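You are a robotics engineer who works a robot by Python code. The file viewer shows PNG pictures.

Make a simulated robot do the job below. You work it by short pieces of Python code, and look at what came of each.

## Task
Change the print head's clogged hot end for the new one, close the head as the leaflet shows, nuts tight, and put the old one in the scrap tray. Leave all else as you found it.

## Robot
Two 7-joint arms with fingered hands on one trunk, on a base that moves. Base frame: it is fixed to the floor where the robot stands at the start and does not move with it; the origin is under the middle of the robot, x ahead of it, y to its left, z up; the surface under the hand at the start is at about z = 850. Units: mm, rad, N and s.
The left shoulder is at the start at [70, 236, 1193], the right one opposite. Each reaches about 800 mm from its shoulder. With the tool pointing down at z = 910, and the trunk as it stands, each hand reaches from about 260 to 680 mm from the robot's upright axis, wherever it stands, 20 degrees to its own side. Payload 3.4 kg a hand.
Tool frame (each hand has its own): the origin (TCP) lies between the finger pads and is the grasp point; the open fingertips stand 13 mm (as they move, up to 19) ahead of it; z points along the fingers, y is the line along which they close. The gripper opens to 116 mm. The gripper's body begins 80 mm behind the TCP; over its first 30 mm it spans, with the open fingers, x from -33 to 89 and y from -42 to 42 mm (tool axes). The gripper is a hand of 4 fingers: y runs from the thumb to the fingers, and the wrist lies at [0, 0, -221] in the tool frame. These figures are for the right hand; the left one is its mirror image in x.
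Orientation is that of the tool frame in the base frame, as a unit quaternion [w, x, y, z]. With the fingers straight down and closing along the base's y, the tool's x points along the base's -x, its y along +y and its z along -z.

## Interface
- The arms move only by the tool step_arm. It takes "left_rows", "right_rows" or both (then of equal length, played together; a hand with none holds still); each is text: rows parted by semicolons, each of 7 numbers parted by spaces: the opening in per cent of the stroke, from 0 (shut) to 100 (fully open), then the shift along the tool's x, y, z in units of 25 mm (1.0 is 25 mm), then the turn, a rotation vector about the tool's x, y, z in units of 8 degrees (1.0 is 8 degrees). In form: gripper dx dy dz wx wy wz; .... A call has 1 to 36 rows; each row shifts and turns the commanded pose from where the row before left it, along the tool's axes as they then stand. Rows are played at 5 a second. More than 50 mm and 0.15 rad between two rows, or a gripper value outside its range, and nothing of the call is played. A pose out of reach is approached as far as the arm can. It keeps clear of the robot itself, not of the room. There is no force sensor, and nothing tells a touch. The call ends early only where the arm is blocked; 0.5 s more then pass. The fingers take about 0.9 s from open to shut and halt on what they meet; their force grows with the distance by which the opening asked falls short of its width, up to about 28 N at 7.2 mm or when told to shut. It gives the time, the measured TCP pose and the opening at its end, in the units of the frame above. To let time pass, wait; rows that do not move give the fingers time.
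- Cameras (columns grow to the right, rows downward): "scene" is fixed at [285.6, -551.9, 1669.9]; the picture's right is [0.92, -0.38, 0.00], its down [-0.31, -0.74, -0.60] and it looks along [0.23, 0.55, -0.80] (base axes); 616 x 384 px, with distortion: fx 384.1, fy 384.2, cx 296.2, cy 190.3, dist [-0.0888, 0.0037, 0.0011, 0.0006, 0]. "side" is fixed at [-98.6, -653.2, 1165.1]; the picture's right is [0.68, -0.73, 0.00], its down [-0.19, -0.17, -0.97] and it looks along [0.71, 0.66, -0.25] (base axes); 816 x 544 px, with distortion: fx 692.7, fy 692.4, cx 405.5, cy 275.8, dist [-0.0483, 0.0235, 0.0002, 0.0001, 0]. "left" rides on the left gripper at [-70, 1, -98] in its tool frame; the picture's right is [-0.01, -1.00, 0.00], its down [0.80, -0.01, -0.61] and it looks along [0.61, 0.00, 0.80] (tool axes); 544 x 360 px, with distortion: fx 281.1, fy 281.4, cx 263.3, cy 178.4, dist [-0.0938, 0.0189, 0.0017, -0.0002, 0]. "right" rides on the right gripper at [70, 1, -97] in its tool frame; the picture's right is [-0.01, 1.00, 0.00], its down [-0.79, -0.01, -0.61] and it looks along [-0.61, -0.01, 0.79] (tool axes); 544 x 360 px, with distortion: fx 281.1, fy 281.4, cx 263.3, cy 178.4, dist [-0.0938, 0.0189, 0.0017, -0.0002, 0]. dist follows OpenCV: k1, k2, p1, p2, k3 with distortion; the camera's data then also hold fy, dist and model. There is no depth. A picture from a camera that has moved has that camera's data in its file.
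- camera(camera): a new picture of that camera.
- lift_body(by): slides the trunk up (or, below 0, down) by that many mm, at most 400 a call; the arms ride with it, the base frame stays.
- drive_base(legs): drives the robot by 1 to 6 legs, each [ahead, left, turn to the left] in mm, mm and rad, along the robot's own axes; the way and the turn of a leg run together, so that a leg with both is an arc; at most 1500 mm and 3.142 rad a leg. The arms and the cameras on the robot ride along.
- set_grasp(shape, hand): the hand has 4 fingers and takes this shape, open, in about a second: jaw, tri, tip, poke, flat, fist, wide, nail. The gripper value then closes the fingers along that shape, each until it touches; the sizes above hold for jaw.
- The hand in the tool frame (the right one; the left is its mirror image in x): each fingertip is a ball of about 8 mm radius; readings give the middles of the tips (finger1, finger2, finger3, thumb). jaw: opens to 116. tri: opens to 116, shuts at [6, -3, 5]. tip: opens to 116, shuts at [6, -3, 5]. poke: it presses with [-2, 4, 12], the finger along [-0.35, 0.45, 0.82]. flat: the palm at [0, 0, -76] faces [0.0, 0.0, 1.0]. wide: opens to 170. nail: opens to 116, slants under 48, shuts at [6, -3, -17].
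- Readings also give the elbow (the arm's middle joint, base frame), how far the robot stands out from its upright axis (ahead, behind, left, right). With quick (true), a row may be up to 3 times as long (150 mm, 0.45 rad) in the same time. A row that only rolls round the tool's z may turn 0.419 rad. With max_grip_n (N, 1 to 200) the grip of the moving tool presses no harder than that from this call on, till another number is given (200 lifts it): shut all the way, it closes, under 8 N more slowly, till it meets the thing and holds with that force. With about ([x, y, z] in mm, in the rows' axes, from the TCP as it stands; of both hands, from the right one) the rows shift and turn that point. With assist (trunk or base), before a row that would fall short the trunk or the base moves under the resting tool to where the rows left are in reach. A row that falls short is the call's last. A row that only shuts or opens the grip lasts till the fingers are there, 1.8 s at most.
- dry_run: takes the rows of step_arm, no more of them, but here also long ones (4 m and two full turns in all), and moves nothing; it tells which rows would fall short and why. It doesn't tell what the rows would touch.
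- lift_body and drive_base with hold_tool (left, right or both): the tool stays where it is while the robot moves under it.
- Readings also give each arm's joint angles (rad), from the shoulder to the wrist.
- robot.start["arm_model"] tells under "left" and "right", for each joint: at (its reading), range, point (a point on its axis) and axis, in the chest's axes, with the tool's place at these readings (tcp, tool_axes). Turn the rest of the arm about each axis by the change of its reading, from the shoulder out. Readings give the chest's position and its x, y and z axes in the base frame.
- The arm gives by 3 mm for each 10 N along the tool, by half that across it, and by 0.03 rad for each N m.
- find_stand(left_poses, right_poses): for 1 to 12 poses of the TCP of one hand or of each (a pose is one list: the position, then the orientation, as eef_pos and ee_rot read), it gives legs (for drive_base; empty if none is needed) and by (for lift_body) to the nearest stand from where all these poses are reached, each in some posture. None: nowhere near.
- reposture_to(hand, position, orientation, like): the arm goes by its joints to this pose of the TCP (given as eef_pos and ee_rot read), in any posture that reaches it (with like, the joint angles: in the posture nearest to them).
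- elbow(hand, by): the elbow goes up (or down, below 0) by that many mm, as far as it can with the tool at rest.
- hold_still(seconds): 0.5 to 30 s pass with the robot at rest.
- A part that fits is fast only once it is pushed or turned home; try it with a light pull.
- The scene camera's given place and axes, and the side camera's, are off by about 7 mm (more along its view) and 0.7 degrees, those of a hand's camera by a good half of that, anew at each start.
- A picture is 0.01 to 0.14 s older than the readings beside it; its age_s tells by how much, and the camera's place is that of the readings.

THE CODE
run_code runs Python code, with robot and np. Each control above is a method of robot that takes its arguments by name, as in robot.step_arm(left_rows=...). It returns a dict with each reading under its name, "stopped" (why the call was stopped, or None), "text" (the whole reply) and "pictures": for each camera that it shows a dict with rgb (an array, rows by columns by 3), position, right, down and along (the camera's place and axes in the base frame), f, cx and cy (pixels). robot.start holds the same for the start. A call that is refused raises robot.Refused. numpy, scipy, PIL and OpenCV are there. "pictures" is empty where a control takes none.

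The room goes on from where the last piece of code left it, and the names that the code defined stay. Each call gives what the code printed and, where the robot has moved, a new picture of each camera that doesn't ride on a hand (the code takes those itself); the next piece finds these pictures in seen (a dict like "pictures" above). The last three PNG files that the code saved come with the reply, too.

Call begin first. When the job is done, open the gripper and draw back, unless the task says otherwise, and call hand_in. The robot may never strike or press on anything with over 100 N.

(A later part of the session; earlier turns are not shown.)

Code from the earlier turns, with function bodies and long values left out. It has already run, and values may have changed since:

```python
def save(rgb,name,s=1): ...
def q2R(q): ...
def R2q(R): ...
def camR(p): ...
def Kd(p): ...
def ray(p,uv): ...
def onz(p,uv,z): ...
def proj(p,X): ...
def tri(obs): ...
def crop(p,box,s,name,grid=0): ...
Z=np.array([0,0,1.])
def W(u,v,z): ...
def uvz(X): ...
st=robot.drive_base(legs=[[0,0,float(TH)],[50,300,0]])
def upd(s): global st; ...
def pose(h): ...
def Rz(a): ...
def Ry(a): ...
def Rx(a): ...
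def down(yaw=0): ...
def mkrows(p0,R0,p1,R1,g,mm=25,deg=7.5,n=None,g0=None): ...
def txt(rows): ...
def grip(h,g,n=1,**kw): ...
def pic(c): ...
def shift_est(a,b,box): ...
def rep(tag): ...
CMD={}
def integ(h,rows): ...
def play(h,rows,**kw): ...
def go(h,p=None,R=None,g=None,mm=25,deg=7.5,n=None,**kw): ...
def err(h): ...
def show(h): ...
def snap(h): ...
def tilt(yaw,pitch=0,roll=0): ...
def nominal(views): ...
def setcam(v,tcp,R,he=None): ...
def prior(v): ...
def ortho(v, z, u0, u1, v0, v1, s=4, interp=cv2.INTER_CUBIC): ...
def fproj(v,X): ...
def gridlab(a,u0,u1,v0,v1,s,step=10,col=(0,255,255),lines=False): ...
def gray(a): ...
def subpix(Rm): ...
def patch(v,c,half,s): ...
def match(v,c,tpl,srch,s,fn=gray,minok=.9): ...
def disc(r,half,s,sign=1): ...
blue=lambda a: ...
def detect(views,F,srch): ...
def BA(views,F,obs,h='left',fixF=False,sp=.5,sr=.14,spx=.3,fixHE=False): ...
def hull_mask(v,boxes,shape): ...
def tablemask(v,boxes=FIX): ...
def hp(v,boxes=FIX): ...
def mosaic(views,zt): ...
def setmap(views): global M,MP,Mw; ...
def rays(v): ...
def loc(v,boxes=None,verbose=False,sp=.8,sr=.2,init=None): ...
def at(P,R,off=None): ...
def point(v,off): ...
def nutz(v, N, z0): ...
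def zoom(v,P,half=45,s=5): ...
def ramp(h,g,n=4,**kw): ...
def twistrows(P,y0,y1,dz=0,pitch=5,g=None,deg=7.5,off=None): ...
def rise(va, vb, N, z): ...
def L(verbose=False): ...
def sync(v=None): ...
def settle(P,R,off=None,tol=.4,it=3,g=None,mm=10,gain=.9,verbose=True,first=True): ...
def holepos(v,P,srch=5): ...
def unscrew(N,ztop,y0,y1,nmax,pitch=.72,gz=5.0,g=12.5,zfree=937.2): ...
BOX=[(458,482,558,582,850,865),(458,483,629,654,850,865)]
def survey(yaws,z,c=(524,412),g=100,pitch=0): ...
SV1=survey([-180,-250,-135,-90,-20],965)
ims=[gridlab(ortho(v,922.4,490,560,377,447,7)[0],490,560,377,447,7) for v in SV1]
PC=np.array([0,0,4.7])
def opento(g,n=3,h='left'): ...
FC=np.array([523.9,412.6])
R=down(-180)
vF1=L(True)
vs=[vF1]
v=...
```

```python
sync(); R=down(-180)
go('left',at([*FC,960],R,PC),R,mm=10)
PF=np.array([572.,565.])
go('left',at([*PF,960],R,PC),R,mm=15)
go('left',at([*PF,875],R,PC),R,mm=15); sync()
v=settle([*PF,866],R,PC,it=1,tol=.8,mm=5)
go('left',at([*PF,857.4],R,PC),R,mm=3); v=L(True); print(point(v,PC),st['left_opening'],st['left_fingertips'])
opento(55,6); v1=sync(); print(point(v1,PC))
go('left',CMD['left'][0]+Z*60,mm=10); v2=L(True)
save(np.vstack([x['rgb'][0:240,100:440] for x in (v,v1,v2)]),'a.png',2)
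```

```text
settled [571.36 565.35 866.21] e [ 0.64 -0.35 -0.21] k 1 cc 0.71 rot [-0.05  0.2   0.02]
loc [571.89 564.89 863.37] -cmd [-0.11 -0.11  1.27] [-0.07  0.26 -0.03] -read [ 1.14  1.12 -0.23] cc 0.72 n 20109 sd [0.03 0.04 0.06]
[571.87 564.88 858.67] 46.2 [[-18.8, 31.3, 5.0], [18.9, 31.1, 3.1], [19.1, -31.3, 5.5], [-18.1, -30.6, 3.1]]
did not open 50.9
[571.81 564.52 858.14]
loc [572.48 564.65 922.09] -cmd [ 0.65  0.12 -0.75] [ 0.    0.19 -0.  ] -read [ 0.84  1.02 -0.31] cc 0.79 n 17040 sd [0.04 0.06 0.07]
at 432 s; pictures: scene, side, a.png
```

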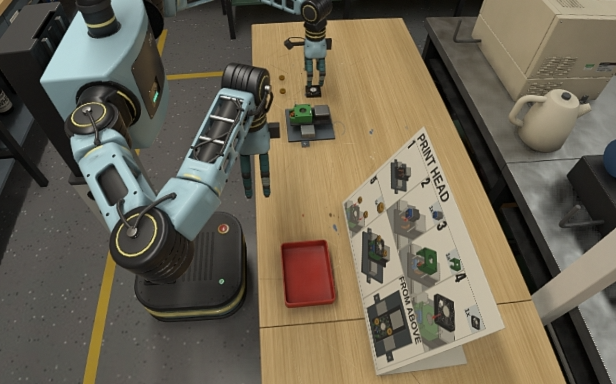

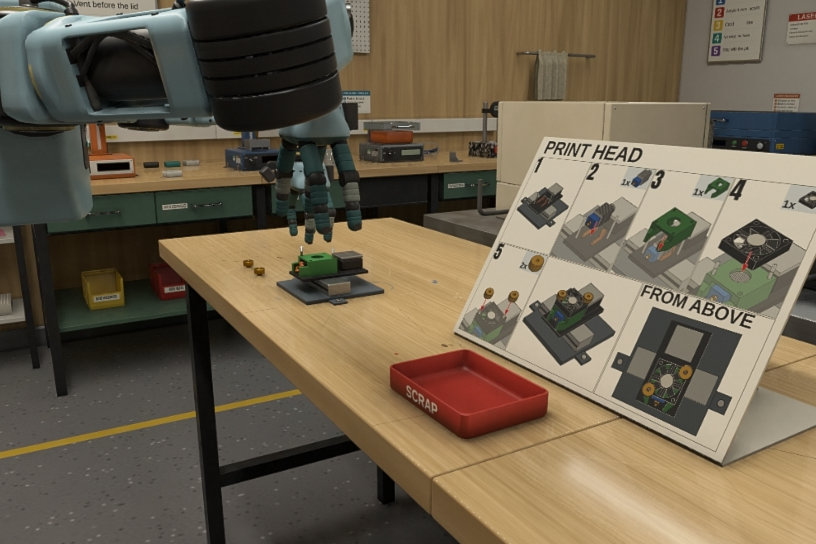

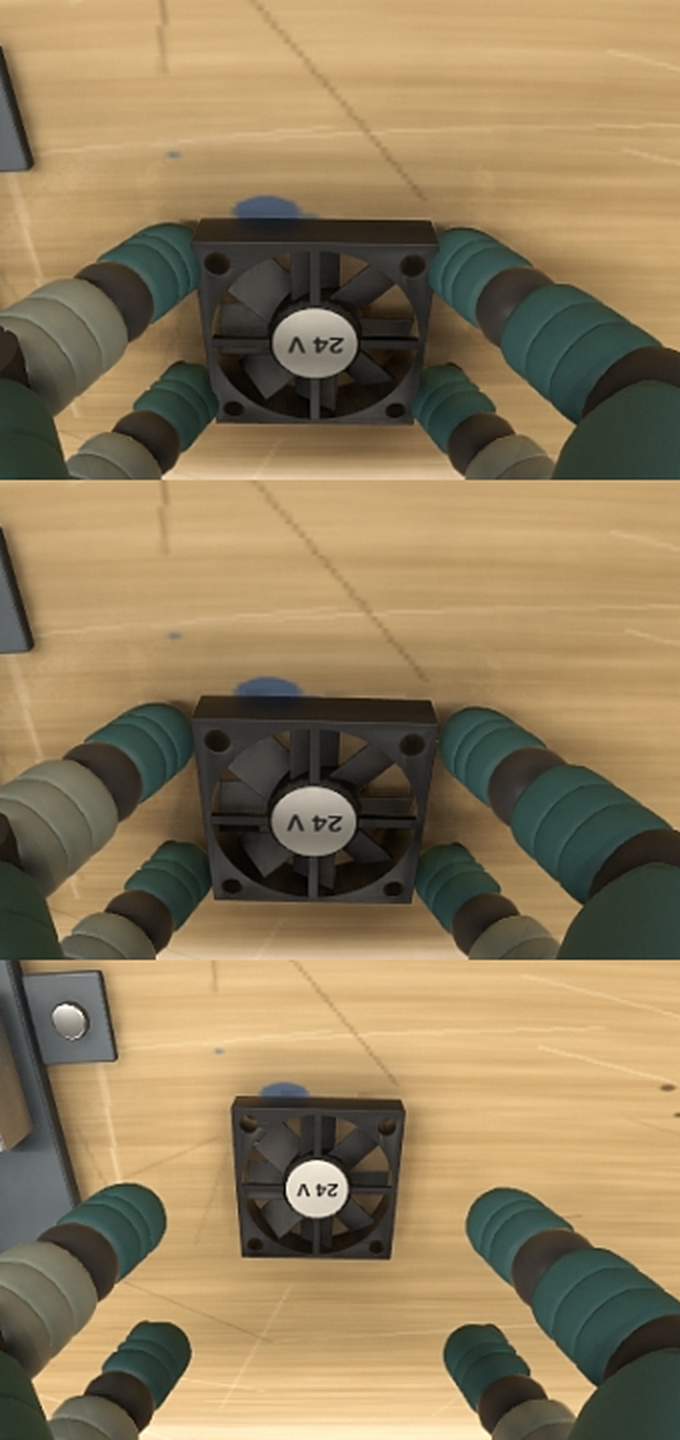

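```python
BOX.append((544,600,537,593,850,863))
vFt=v2
go('left',CMD['left'][0]+Z*45,mm=20)
SV2=survey([-180,-250,-90,-20],962)
go('left',W(480,412,945),tilt(-180,25),mm=15); SV2.append(sync())
ims=[gridlab(ortho(v,912.4,480,560,372,452,6)[0],480,560,372,452,6) for v in SV2[:4]]
save(np.vstack([np.hstack(ims[:2]),np.hstack(ims[2:])]),'a.png')
save(SV2[4]['rgb'][:200,120:420],'b.png',3.5)
```

```text
at 450 s; pictures: scene, side, a.png, b.png
```

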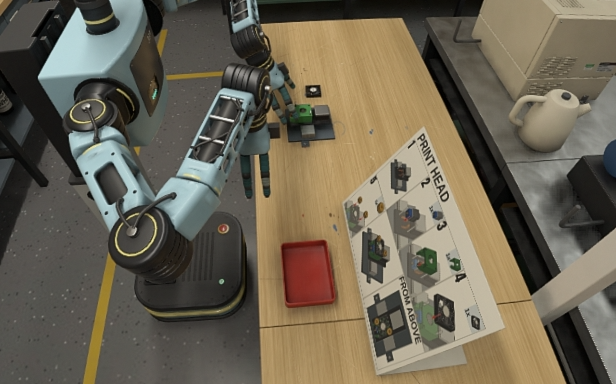

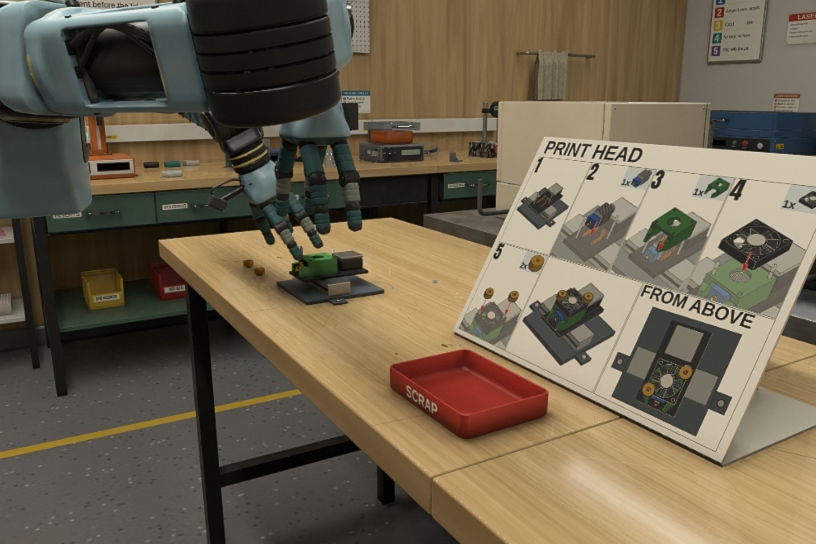

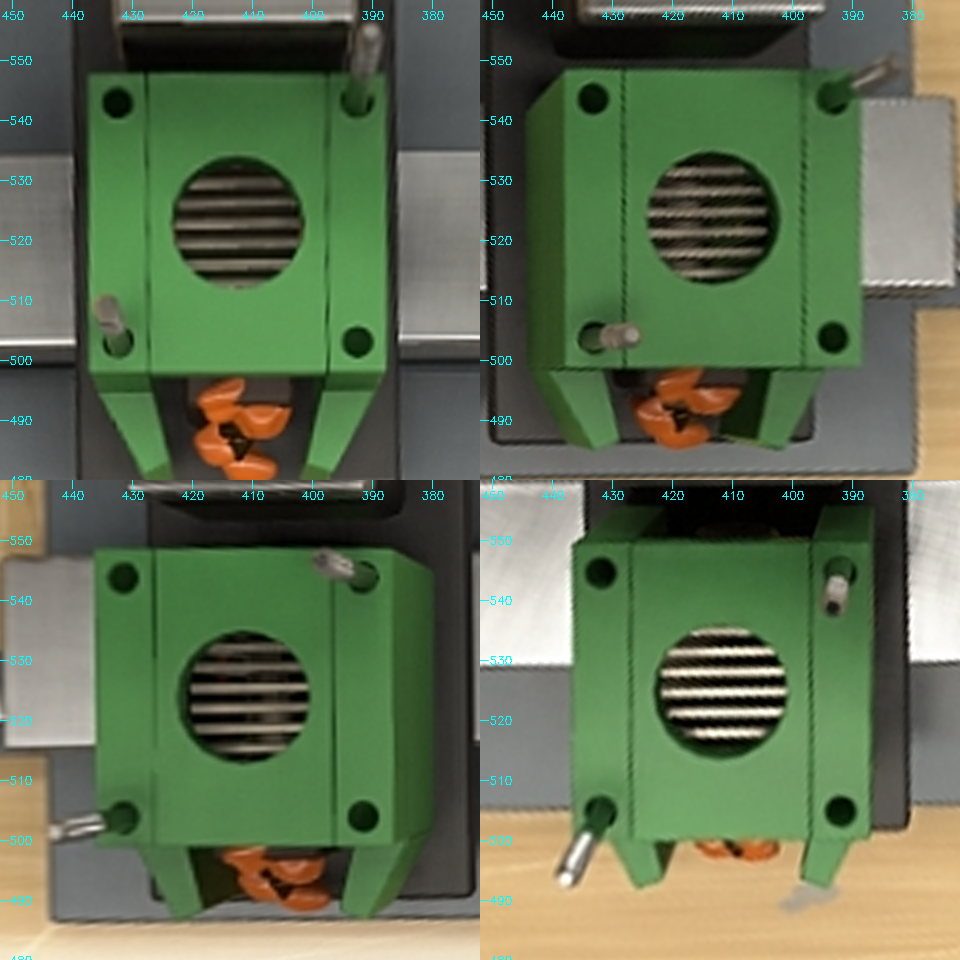

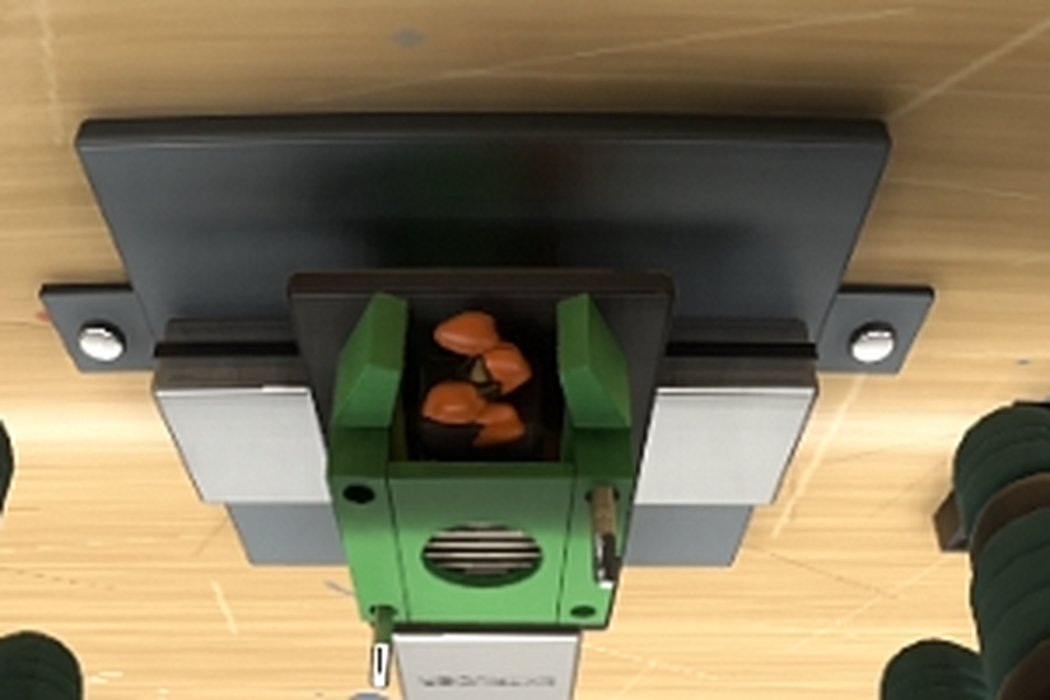

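```python
def triblob(views,c,tpl,srch=3,fn=gray,th=.6):
    oo=[]
    for v in views:
        m=match(v,np.array(c,float),tpl,srch,4,fn)
        if m and m[2]>th: oo.append((v,m[1]))
    X,e=tri(oo); return uvz(X),np.round(e,2)
HOLE=disc(2.5,4.5,4,-1)
H1=triblob(SV2,[544,432.5,911],HOLE);H2=triblob(SV2,[503.7,392.3,911],HOLE); print(H1,H2)
print('fan holes',triblob(SV1,[544,433,922.5],HOLE),triblob(SV1,[504,392.3,922.5],HOLE))
def o2px(v,z,x,y,u1,v1,s): return fproj(v,W(u1-(y+.5)/s,v1-(x+.5)/s,z))[0]
tA=[(107,303),(630-480,335),(54,832-480),(566-480,879-480)]; tB=[(370,33),(892-480,66),(321,560-480),(833-480,607-480)]
for tt in (tA,tB):
    X,e=tri([(v,o2px(v,912.4,x,y,560,452,6)) for v,(x,y) in zip(SV2,tt)]); print('stud tip',uvz(X),np.round(e,2))
R=down(-180); SC=(H1[0][:2]+H2[0][:2])/2; print(SC,np.degrees(np.arctan2(*(H1[0]-H2[0])[[1,0]]))-45)
go('left',at([*SC,955],R,PC),R,g=57); sync()
settle([*SC,935],R,PC,it=1,tol=.6)
v=settle([*SC,903],R,PC,mm=6,tol=.45); vS0=v
print(st['left_opening'],st['left_fingertips'])
save(v['rgb'],'a.png',2)
```

```text
(array([543.94, 432.58, 910.52]), array([0.07, 0.09, 0.07, 0.16, 0.13])) (array([503.66, 392.07, 910.52]), array([0.07, 0.07, 0.06, 0.12, 0.13]))
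fan holes (array([543.77, 433.  , 922.82]), array([0.22, 0.05, 0.02, 0.1 , 0.2 ])) (array([503.58, 392.27, 922.74]), array([0.07, 0.03, 0.05, 0.08, 0.05]))
stud tip [503.43 432.2  927.72] [0.21 0.23 0.15 0.12]
stud tip [544.14 392.44 927.17] [0.19 0.32 0.13 0.39]
[523.8  412.32] 0.16036928527567085
settled [523.76 412.57 934.67] e [ 0.04 -0.25  0.33] k 1 cc 0.89 rot [-0.1   0.01  0.11]
settled [524.27 412.08 903.1 ] e [-0.46  0.25 -0.1 ] k 3 cc 0.85 rot [-0.07  0.16  0.07]
65.4 [[-18.9, 41.2, 5.4], [18.4, 41.0, 5.0], [18.6, -41.3, 5.5], [-18.0, -40.2, 3.5]]
at 456 s; pictures: scene, side, a.png
```

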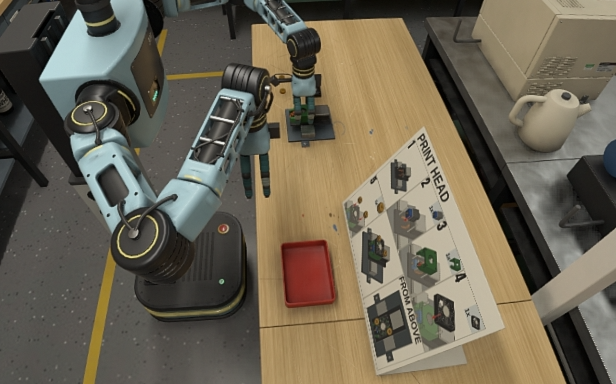

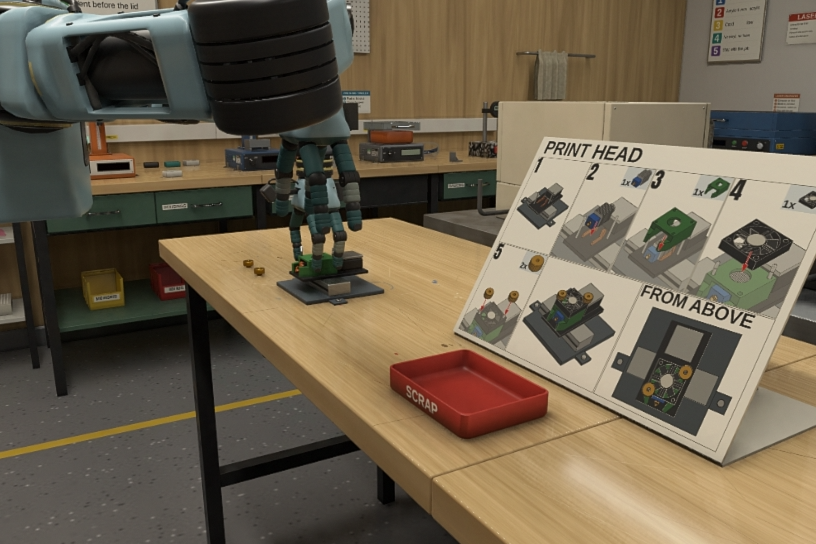

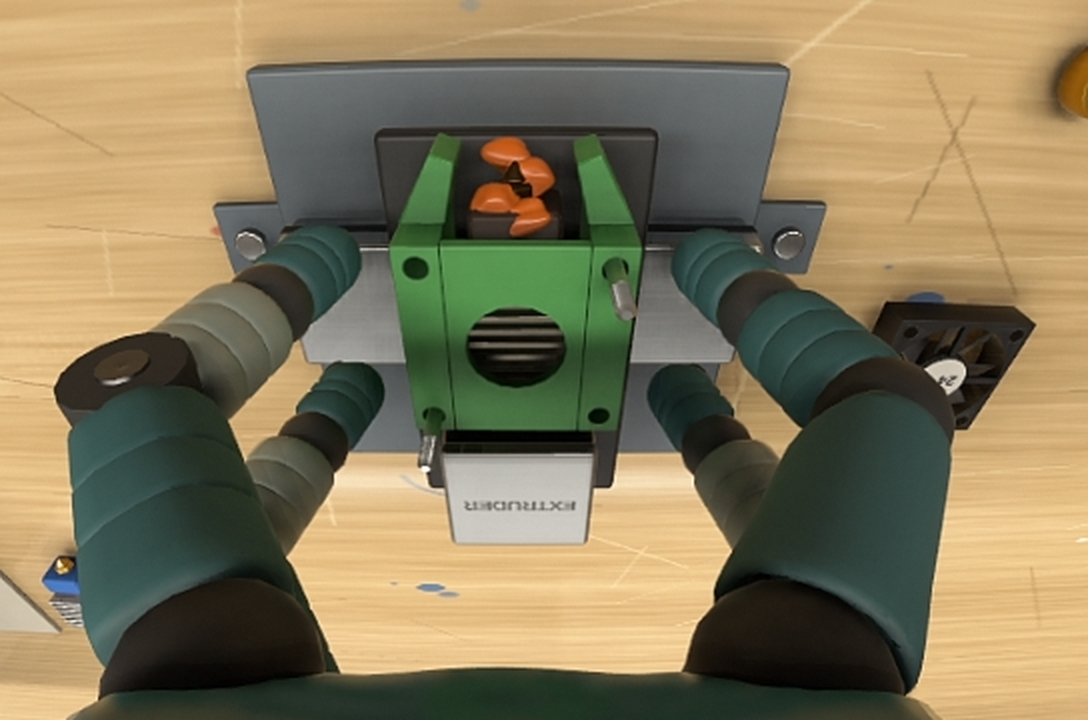

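```python
ramp('left',46,3); ramp('left',38,4); grip('left',38,2); print(st['left_opening'],st['left_fingertips'])
vS1=L(True); vs=[vS1]
for dz in (4,8,10,10,10,12):
    e=np.array([*SC,0])-point(vs[-1],PC); e[2]=0
    go('left',CMD['left'][0]+Z*dz+.6*W(*e),mm=2.5); v=L(); vs.append(v); print(point(v,PC),st['left_opening'],st['left_fingertips'])
    if abs(point(v,PC)[2]-uvz(CMD['left'][0])[2]+4.7)>2.5: print('lagging'); break
vS2=v; SLIFT=vs
save(np.vstack([np.hstack([x['rgb'][0:240,140:380] for x in vs[i:i+3]]) for i in (1,len(vs)-3)]),'a.png',2)
```

```text
45.7 [[-19.9, 30.0, 4.2], [19.2, 30.5, 4.4], [18.7, -30.8, 4.6], [-18.2, -30.3, 5.1]]
loc [523.79 411.98 907.34] -cmd [-0.25 -0.22 -0.41] [-0.05  0.19  0.09] -read [-0.12  0.18 -2.26] cc 0.83 n 13517 sd [0.03 0.05 0.04]
[523.79 411.76 905.8 ] 45.7 [[-19.9, 30.0, 4.2], [19.2, 30.5, 4.4], [18.7, -30.8, 4.6], [-18.2, -30.3, 5.1]]
[524.01 412.39 914.24] 45.8 [[-19.1, 30.5, 4.6], [19.2, 30.5, 4.4], [18.7, -30.8, 4.6], [-18.2, -30.3, 5.1]]
[523.42 412.43 923.94] 45.9 [[-19.1, 30.5, 4.6], [19.2, 30.5, 4.4], [18.7, -30.8, 4.6], [-18.2, -30.3, 5.1]]
[523.73 412.3  933.52] 45.9 [[-19.1, 30.5, 4.6], [19.2, 30.5, 4.4], [18.7, -30.8, 4.6], [-18.2, -30.3, 5.1]]
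[523.54 412.   944.45] 45.9 [[-19.5, 30.5, 4.9], [19.2, 30.5, 4.4], [18.7, -30.8, 4.6], [-18.2, -30.3, 5.1]]
[523.54 412.74 956.39] 45.9 [[-19.5, 30.5, 4.9], [19.2, 30.5, 4.4], [18.7, -30.8, 4.6], [-18.2, -30.3, 5.1]]
at 468 s; pictures: scene, side, a.png
```

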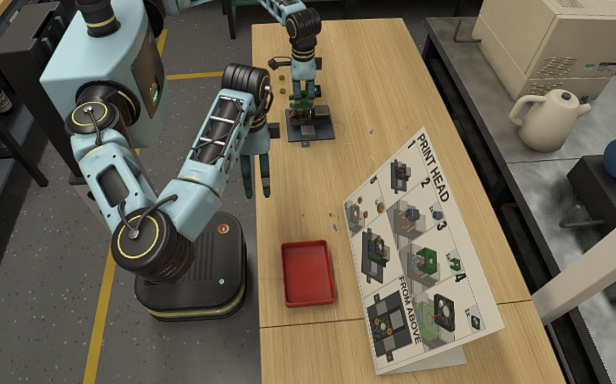

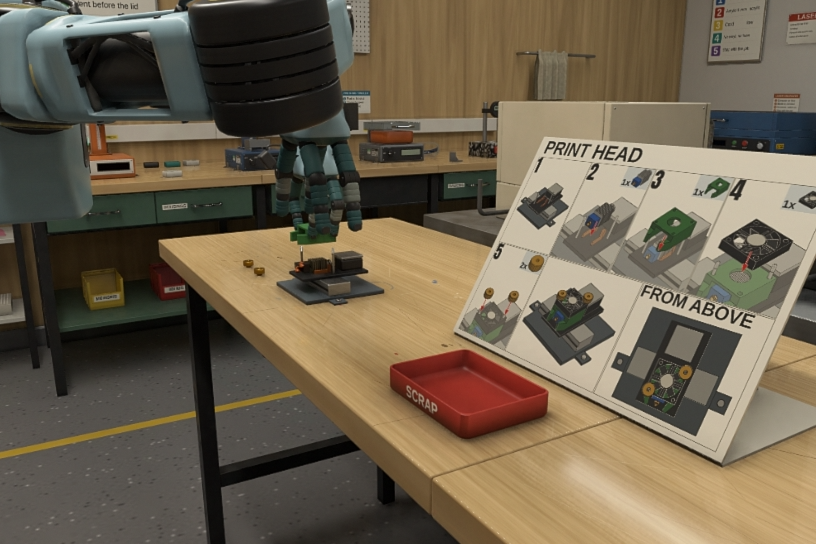

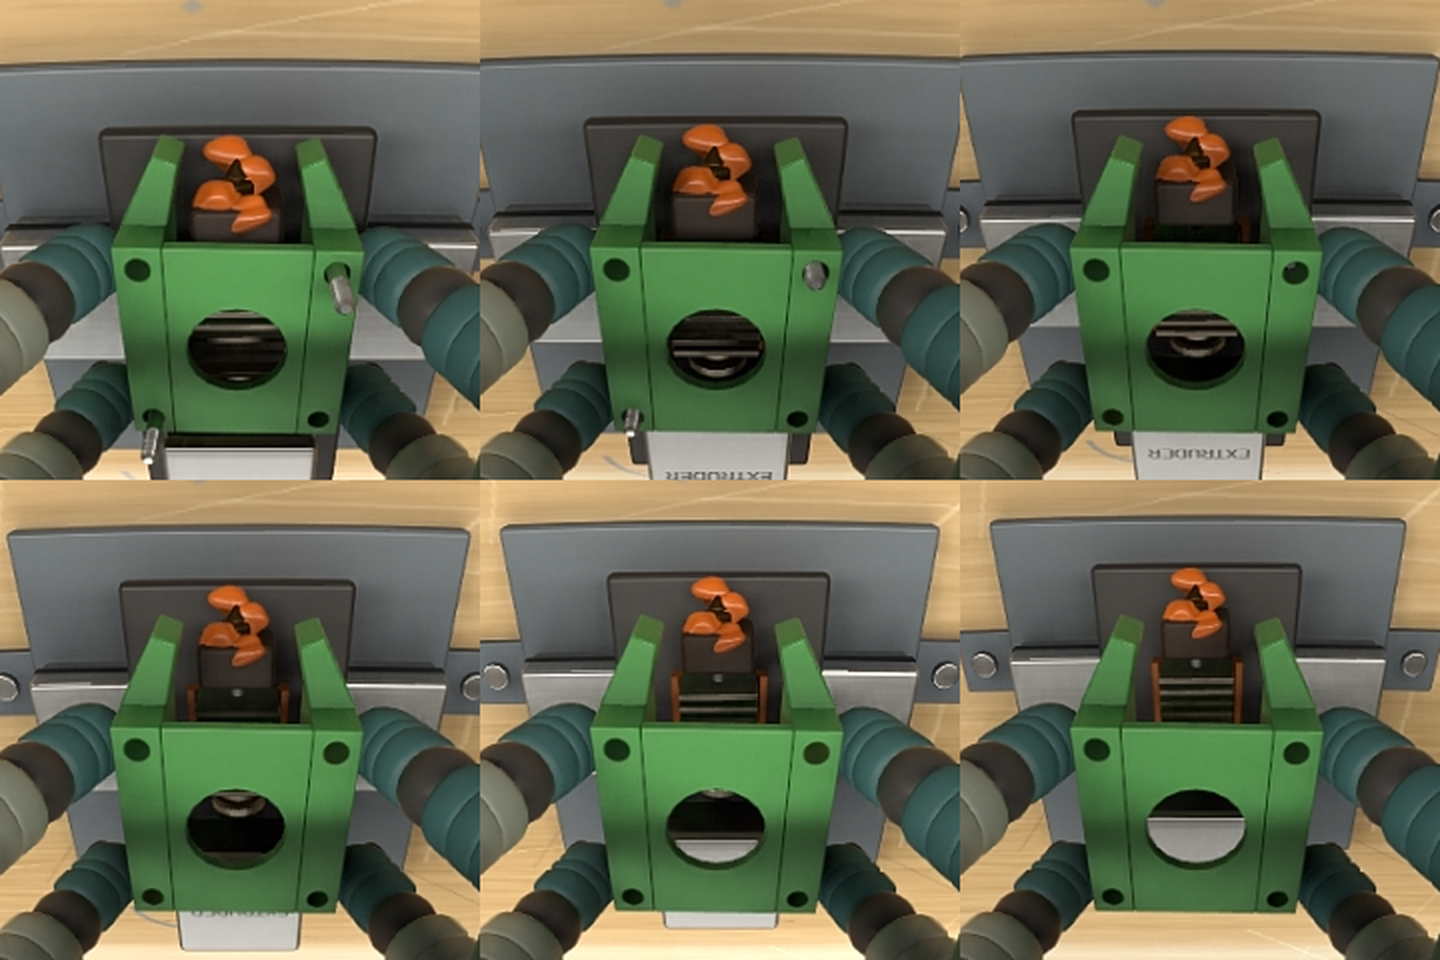

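```python
for a,b in (((14,440),(152,418)),((331,440),(472,418))):
    X,e=tri([(SV2[1],o2px(SV2[1],912.4,*a,560,452,6)),(SV2[2],o2px(SV2[2],912.4,*b,560,452,6))]); print('plate',uvz(X),e)
sync(); R=down(-180); PS=np.array([572.,680.])
go('left',at([*SC,975],R,PC),R,mm=10)
go('left',at([*PS,975],R,PC),R,mm=15)
go('left',at([*PS,885],R,PC),R,mm=15); v=sync(); print(point(v,PC),uvz(st['left_eef_pos']),v['cc'])
save(v['rgb'],'a.png',2)
```

```text
plate [484.27 443.43 883.43] [0.07833084594106465, 0.07833084594105441]
plate [484.17 380.14 882.73] [0.12435593164204269, 0.1243559316420295]
[573.03 683.47 885.59] [571.77 681.28 889.2 ] 0.7188882692616914
at 475 s; pictures: scene, side, a.png
```

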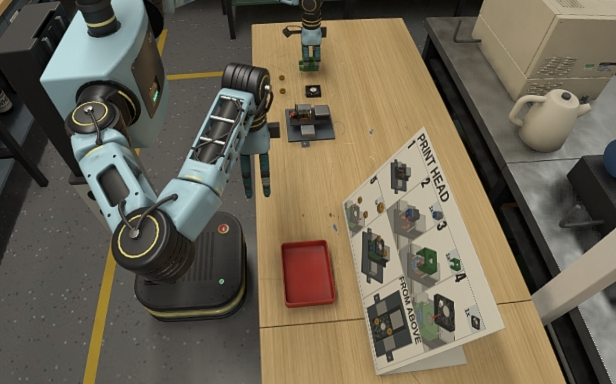

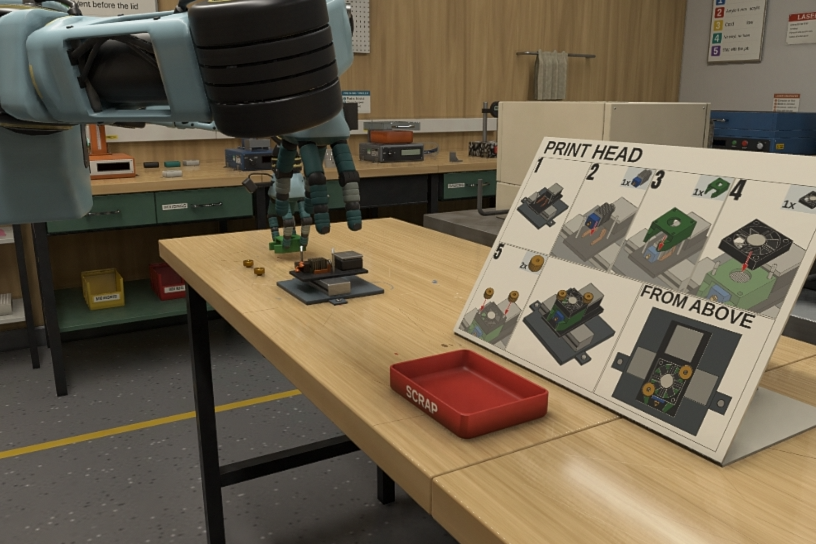

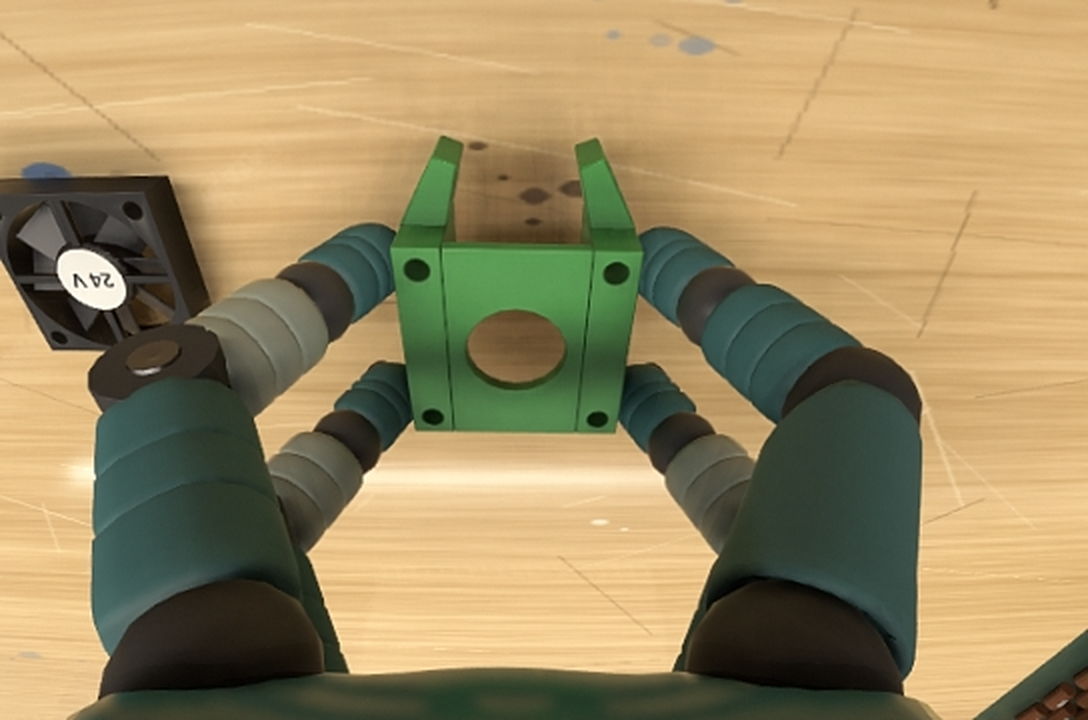

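```python
go('left',CMD['left'][0]-Z*12,mm=4); v=L(); print(point(v,PC),uvz(v['ptcp']-v['cmd'][0]))
for k in range(4):
    go('left',CMD['left'][0]-Z*1.7); v=L(); lag=uvz(v['ptcp']-v['cmd'][0]); print(point(v,PC),lag)
    if lag[2]>1.6 or point(v,PC)[2]<868: break
vS3=v
opento(56,6); v1=sync(); print(point(v1,PC))
go('left',CMD['left'][0]+Z*60,mm=10); v2=L(True); vSt=v2
save(np.vstack([x['rgb'][0:240,100:440] for x in (v,v1,v2)]),'a.png',2)
```

```text
[572.77 682.95 872.54] [-0.26 -0.52 -1.05]
[572.82 682.83 871.99] [-0.22 -0.63  0.1 ]
[572.95 682.83 869.82] [-0.08 -0.64 -0.37]
[573.02 683.08 869.  ] [-0.02 -0.39  0.51]
[573.01 683.06 868.83] [-0.03 -0.42  2.04]
[573.06 683.41 866.07]
loc [572.65 682.46 932.42] -cmd [-0.43 -0.96  1.65] [-0.1   0.19  0.04] -read [0.95 2.99 0.52] cc 0.80 n 13259 sd [0.06 0.09 0.1 ]
at 482 s; pictures: scene, side, a.png
```

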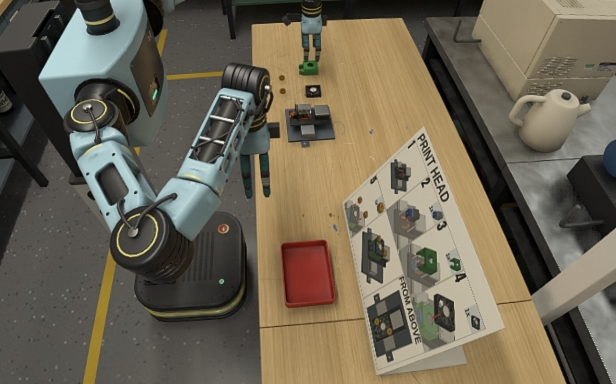

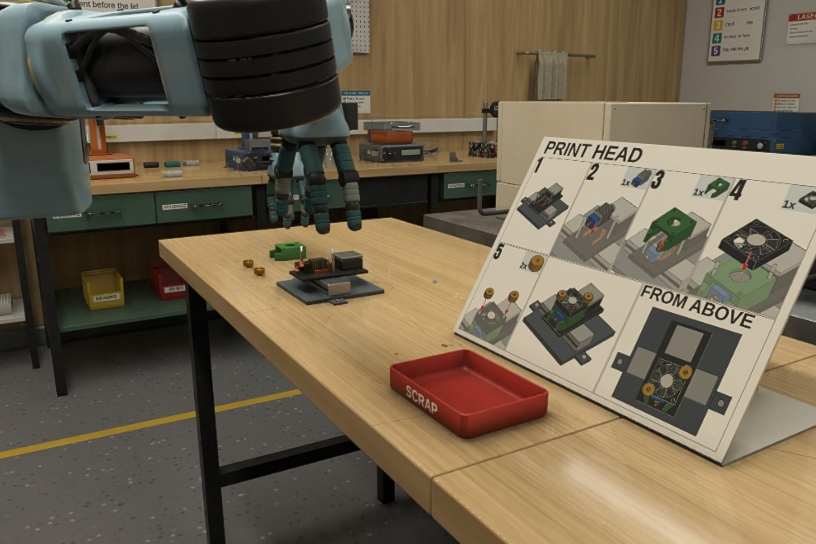

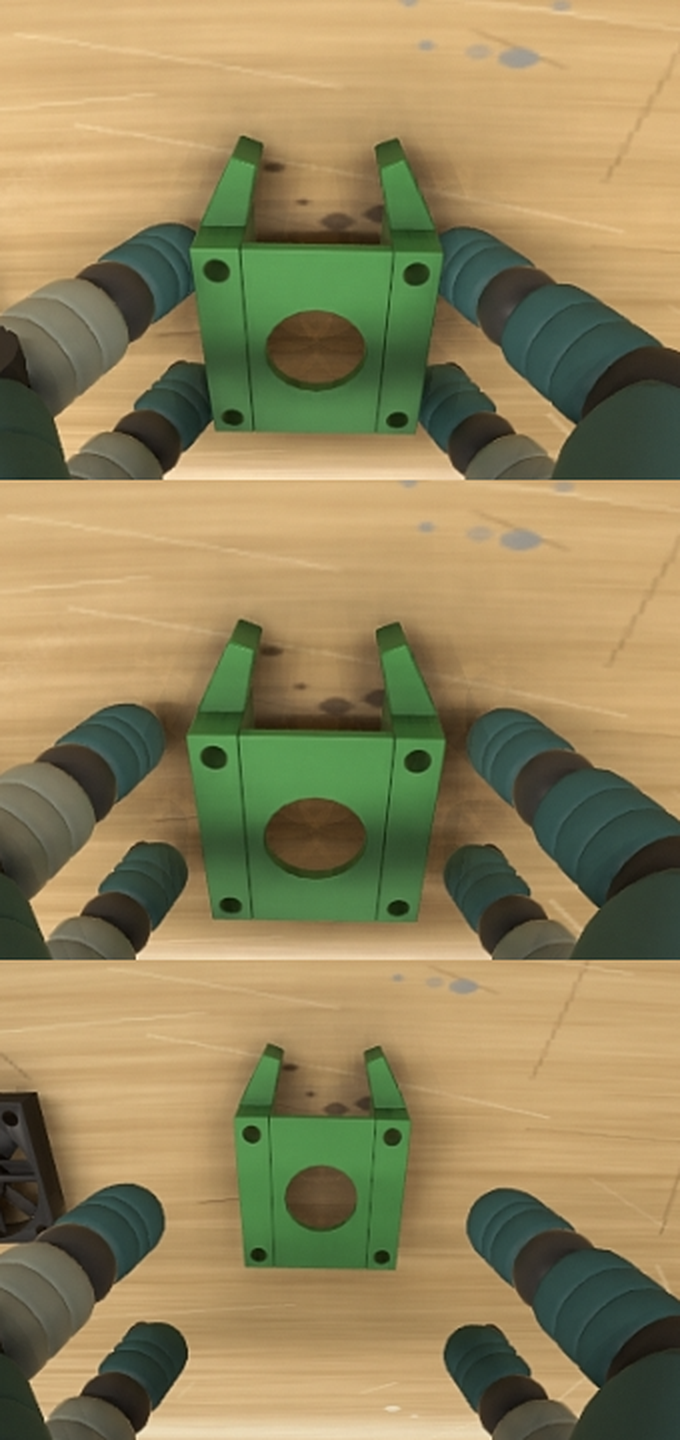

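```python
BOX.append((530,600,655,711,850,879))
go('left',CMD['left'][0]+Z*45,mm=20)
SV3=survey([-180,-250,-90,-20],955)
go('left',W(524,385,955),tilt(-90,25),mm=15); SV3.append(sync())
go('left',W(524,400,955),tilt(-90,-15),mm=15); SV3.append(sync())
ims=[gridlab(ortho(v,905,478,562,380,444,7)[0],478,562,380,444,7) for v in SV3]
save(np.vstack([np.hstack(ims[:3]),np.hstack(ims[3:])]),'a.png')
save(np.vstack([SV3[4]['rgb'][:170,120:420],SV3[2]['rgb'][:170,120:420]])[::-1,::-1],'b.png',3.5)
```

```text
at 502 s; pictures: scene, side, a.png, b.png
```

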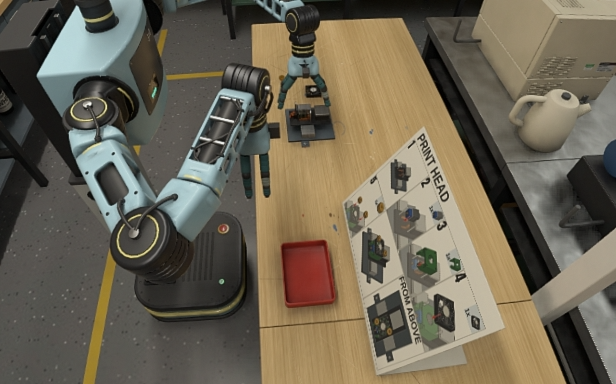

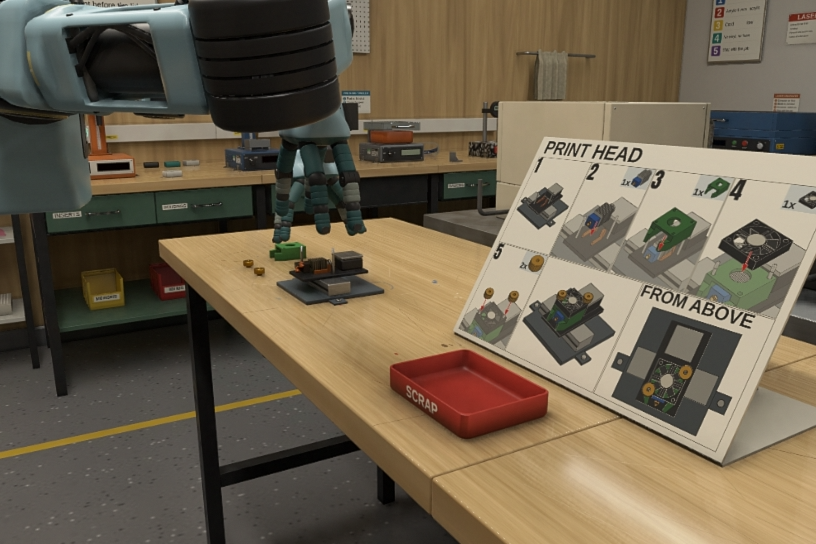

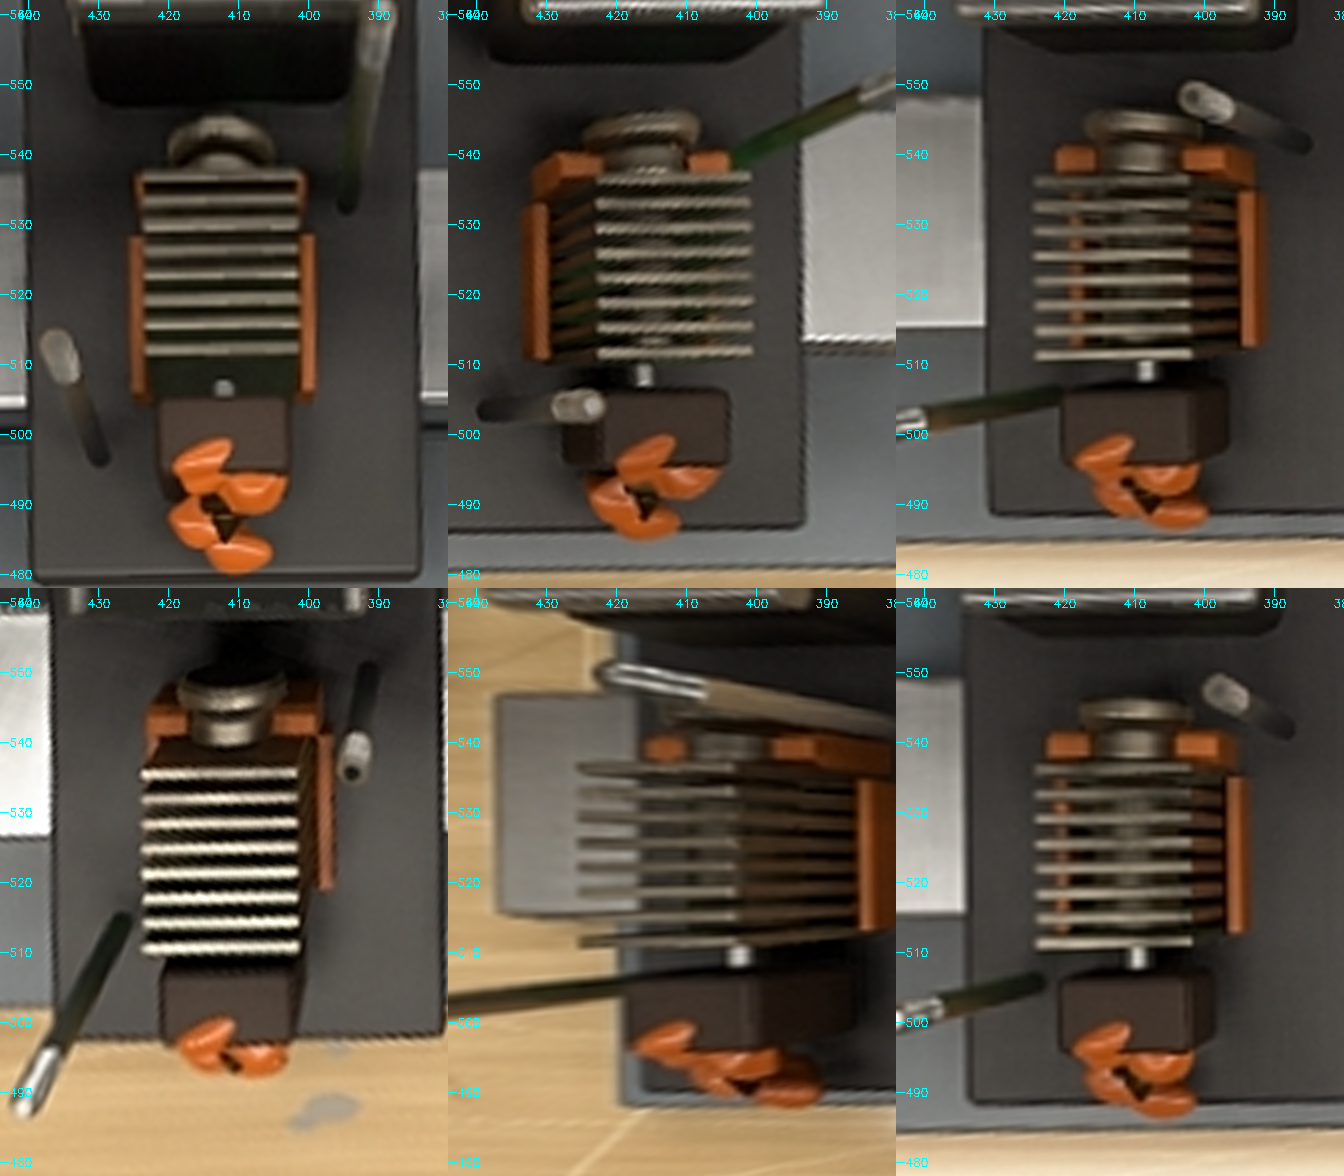

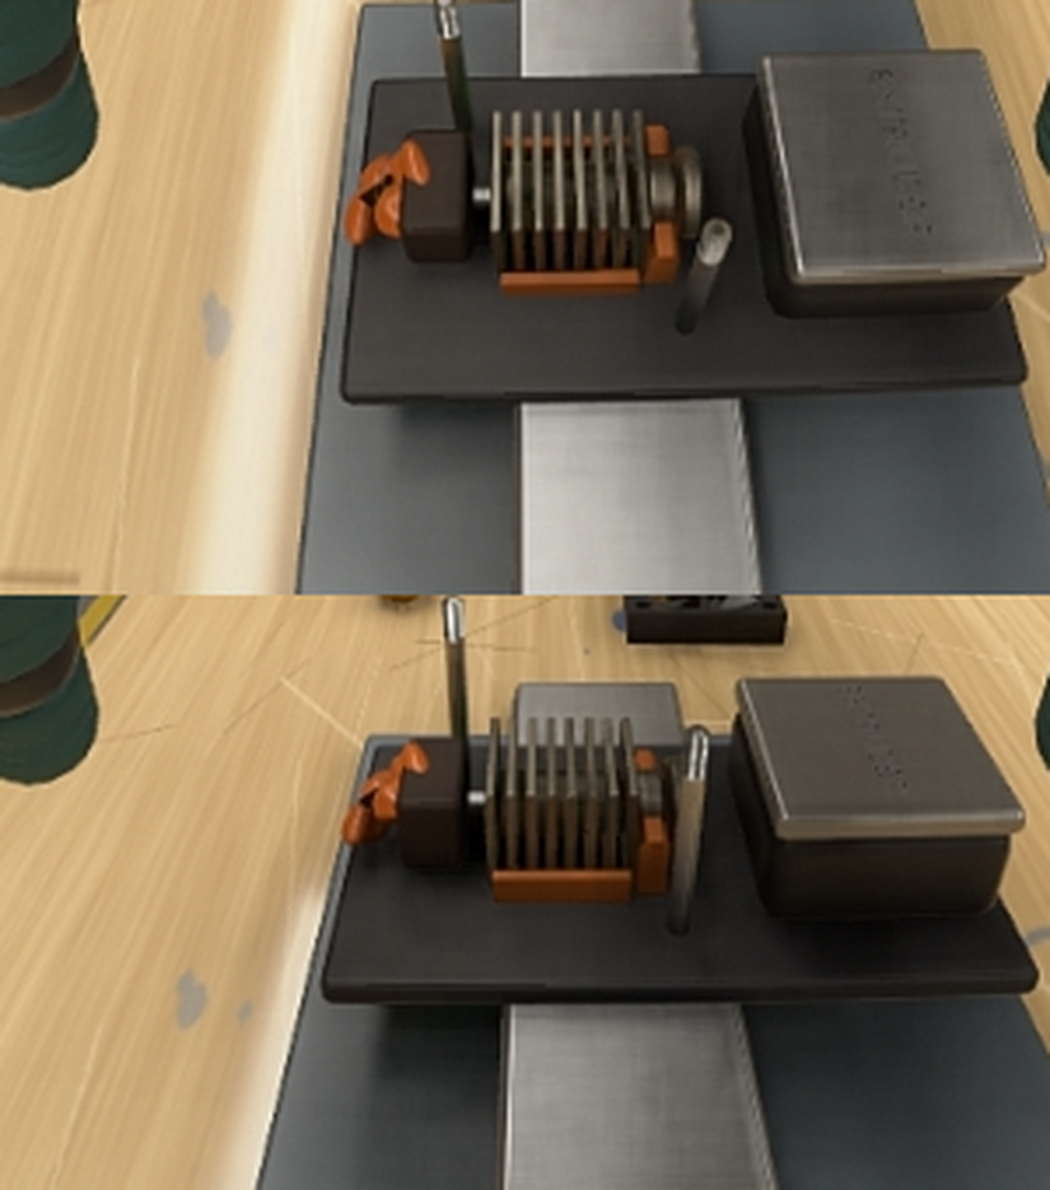

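```python
def tri_o(views,pts,z,u1,v1,s,W_,H_):
    oo=[]
    for i,(x,y) in pts.items():
        oo.append((views[i],o2px(views[i],z,x-(i%3)*W_,y-(i//3)*H_,u1,v1,s)))
    X,e=tri(oo); return uvz(X),np.round(e,2)
f=lambda pts:tri_o(SV3,pts,905,562,444,7,448,588)
print('fin1 L',f({0:(145,351),1:(598,353),2:(1034,355),3:(143,948),5:(1035,943)}))
print('fin1 R',f({0:(300,350),1:(752,351),2:(1191,354),3:(298,947),5:(1191,942)}))
print('fin8 L',f({0:(143,177),1:(596,177),2:(1034,182),3:(141,774),5:(1035,769)}))
print('fin8 R',f({0:(298,176),1:(750,176),2:(1191,181),3:(297,773),5:(1191,768)}))
PFAR=np.array([19.,0,4.7]); R=tilt(-180,-15); HP=np.array([519.5,412.3])
go('left',at([*HP,960],R,PFAR),R,g=29); sync()
settle([*HP,938],R,PFAR,it=1,tol=.7)
v=settle([*HP,918],R,PFAR,it=1,tol=.7,mm=6)
save(v['rgb'],'b.png',2)
v=settle([*HP,900],R,PFAR,mm=5,tol=.45); vH0=v
print(st['left_opening'],st['left_fingertips']); show('left')
save(v['rgb'],'a.png',2)
```

```text
fin1 L (array([511.3 , 423.19, 906.63]), array([0.22, 0.1 , 0.09, 0.13, 0.2 ]))
fin1 R (array([511.47, 401.24, 906.42]), array([0.16, 0.22, 0.05, 0.07, 0.15]))
fin8 L (array([535.95, 423.4 , 906.49]), array([0.16, 0.34, 0.17, 0.03, 0.06]))
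fin8 R (array([536.12, 401.4 , 906.26]), array([0.07, 0.37, 0.21, 0.15, 0.04]))
settled [518.81 412.93 937.45] e [ 0.69 -0.63  0.55] k 0 cc 0.88 rot [0.11 0.3  0.11]
settled [519.16 412.78 918.69] e [ 0.34 -0.48 -0.69] k 0 cc 0.87 rot [0.08 0.32 0.13]
settled [519.74 412.23 900.39] e [-0.24  0.07 -0.39] k 0 cc 0.88 rot [0.07 0.3  0.12]
32.6 [[-19.5, 25.2, 4.8], [19.7, 25.1, 4.9], [19.0, -25.0, 5.1], [-18.2, -24.2, 5.2]]
left uvz [503.33 412.19 910.6 ] ypr [-179.93  -15.09    0.12] err [ 0.84 -0.08  0.95] [-0.12  0.09  0.1 ] open 32.6 q [ 1.38  0.5  -1.55  1.48  1.62 -1.63 -0.59] t 508.4
at 508 s; pictures: scene, side, b.png, a.png
```

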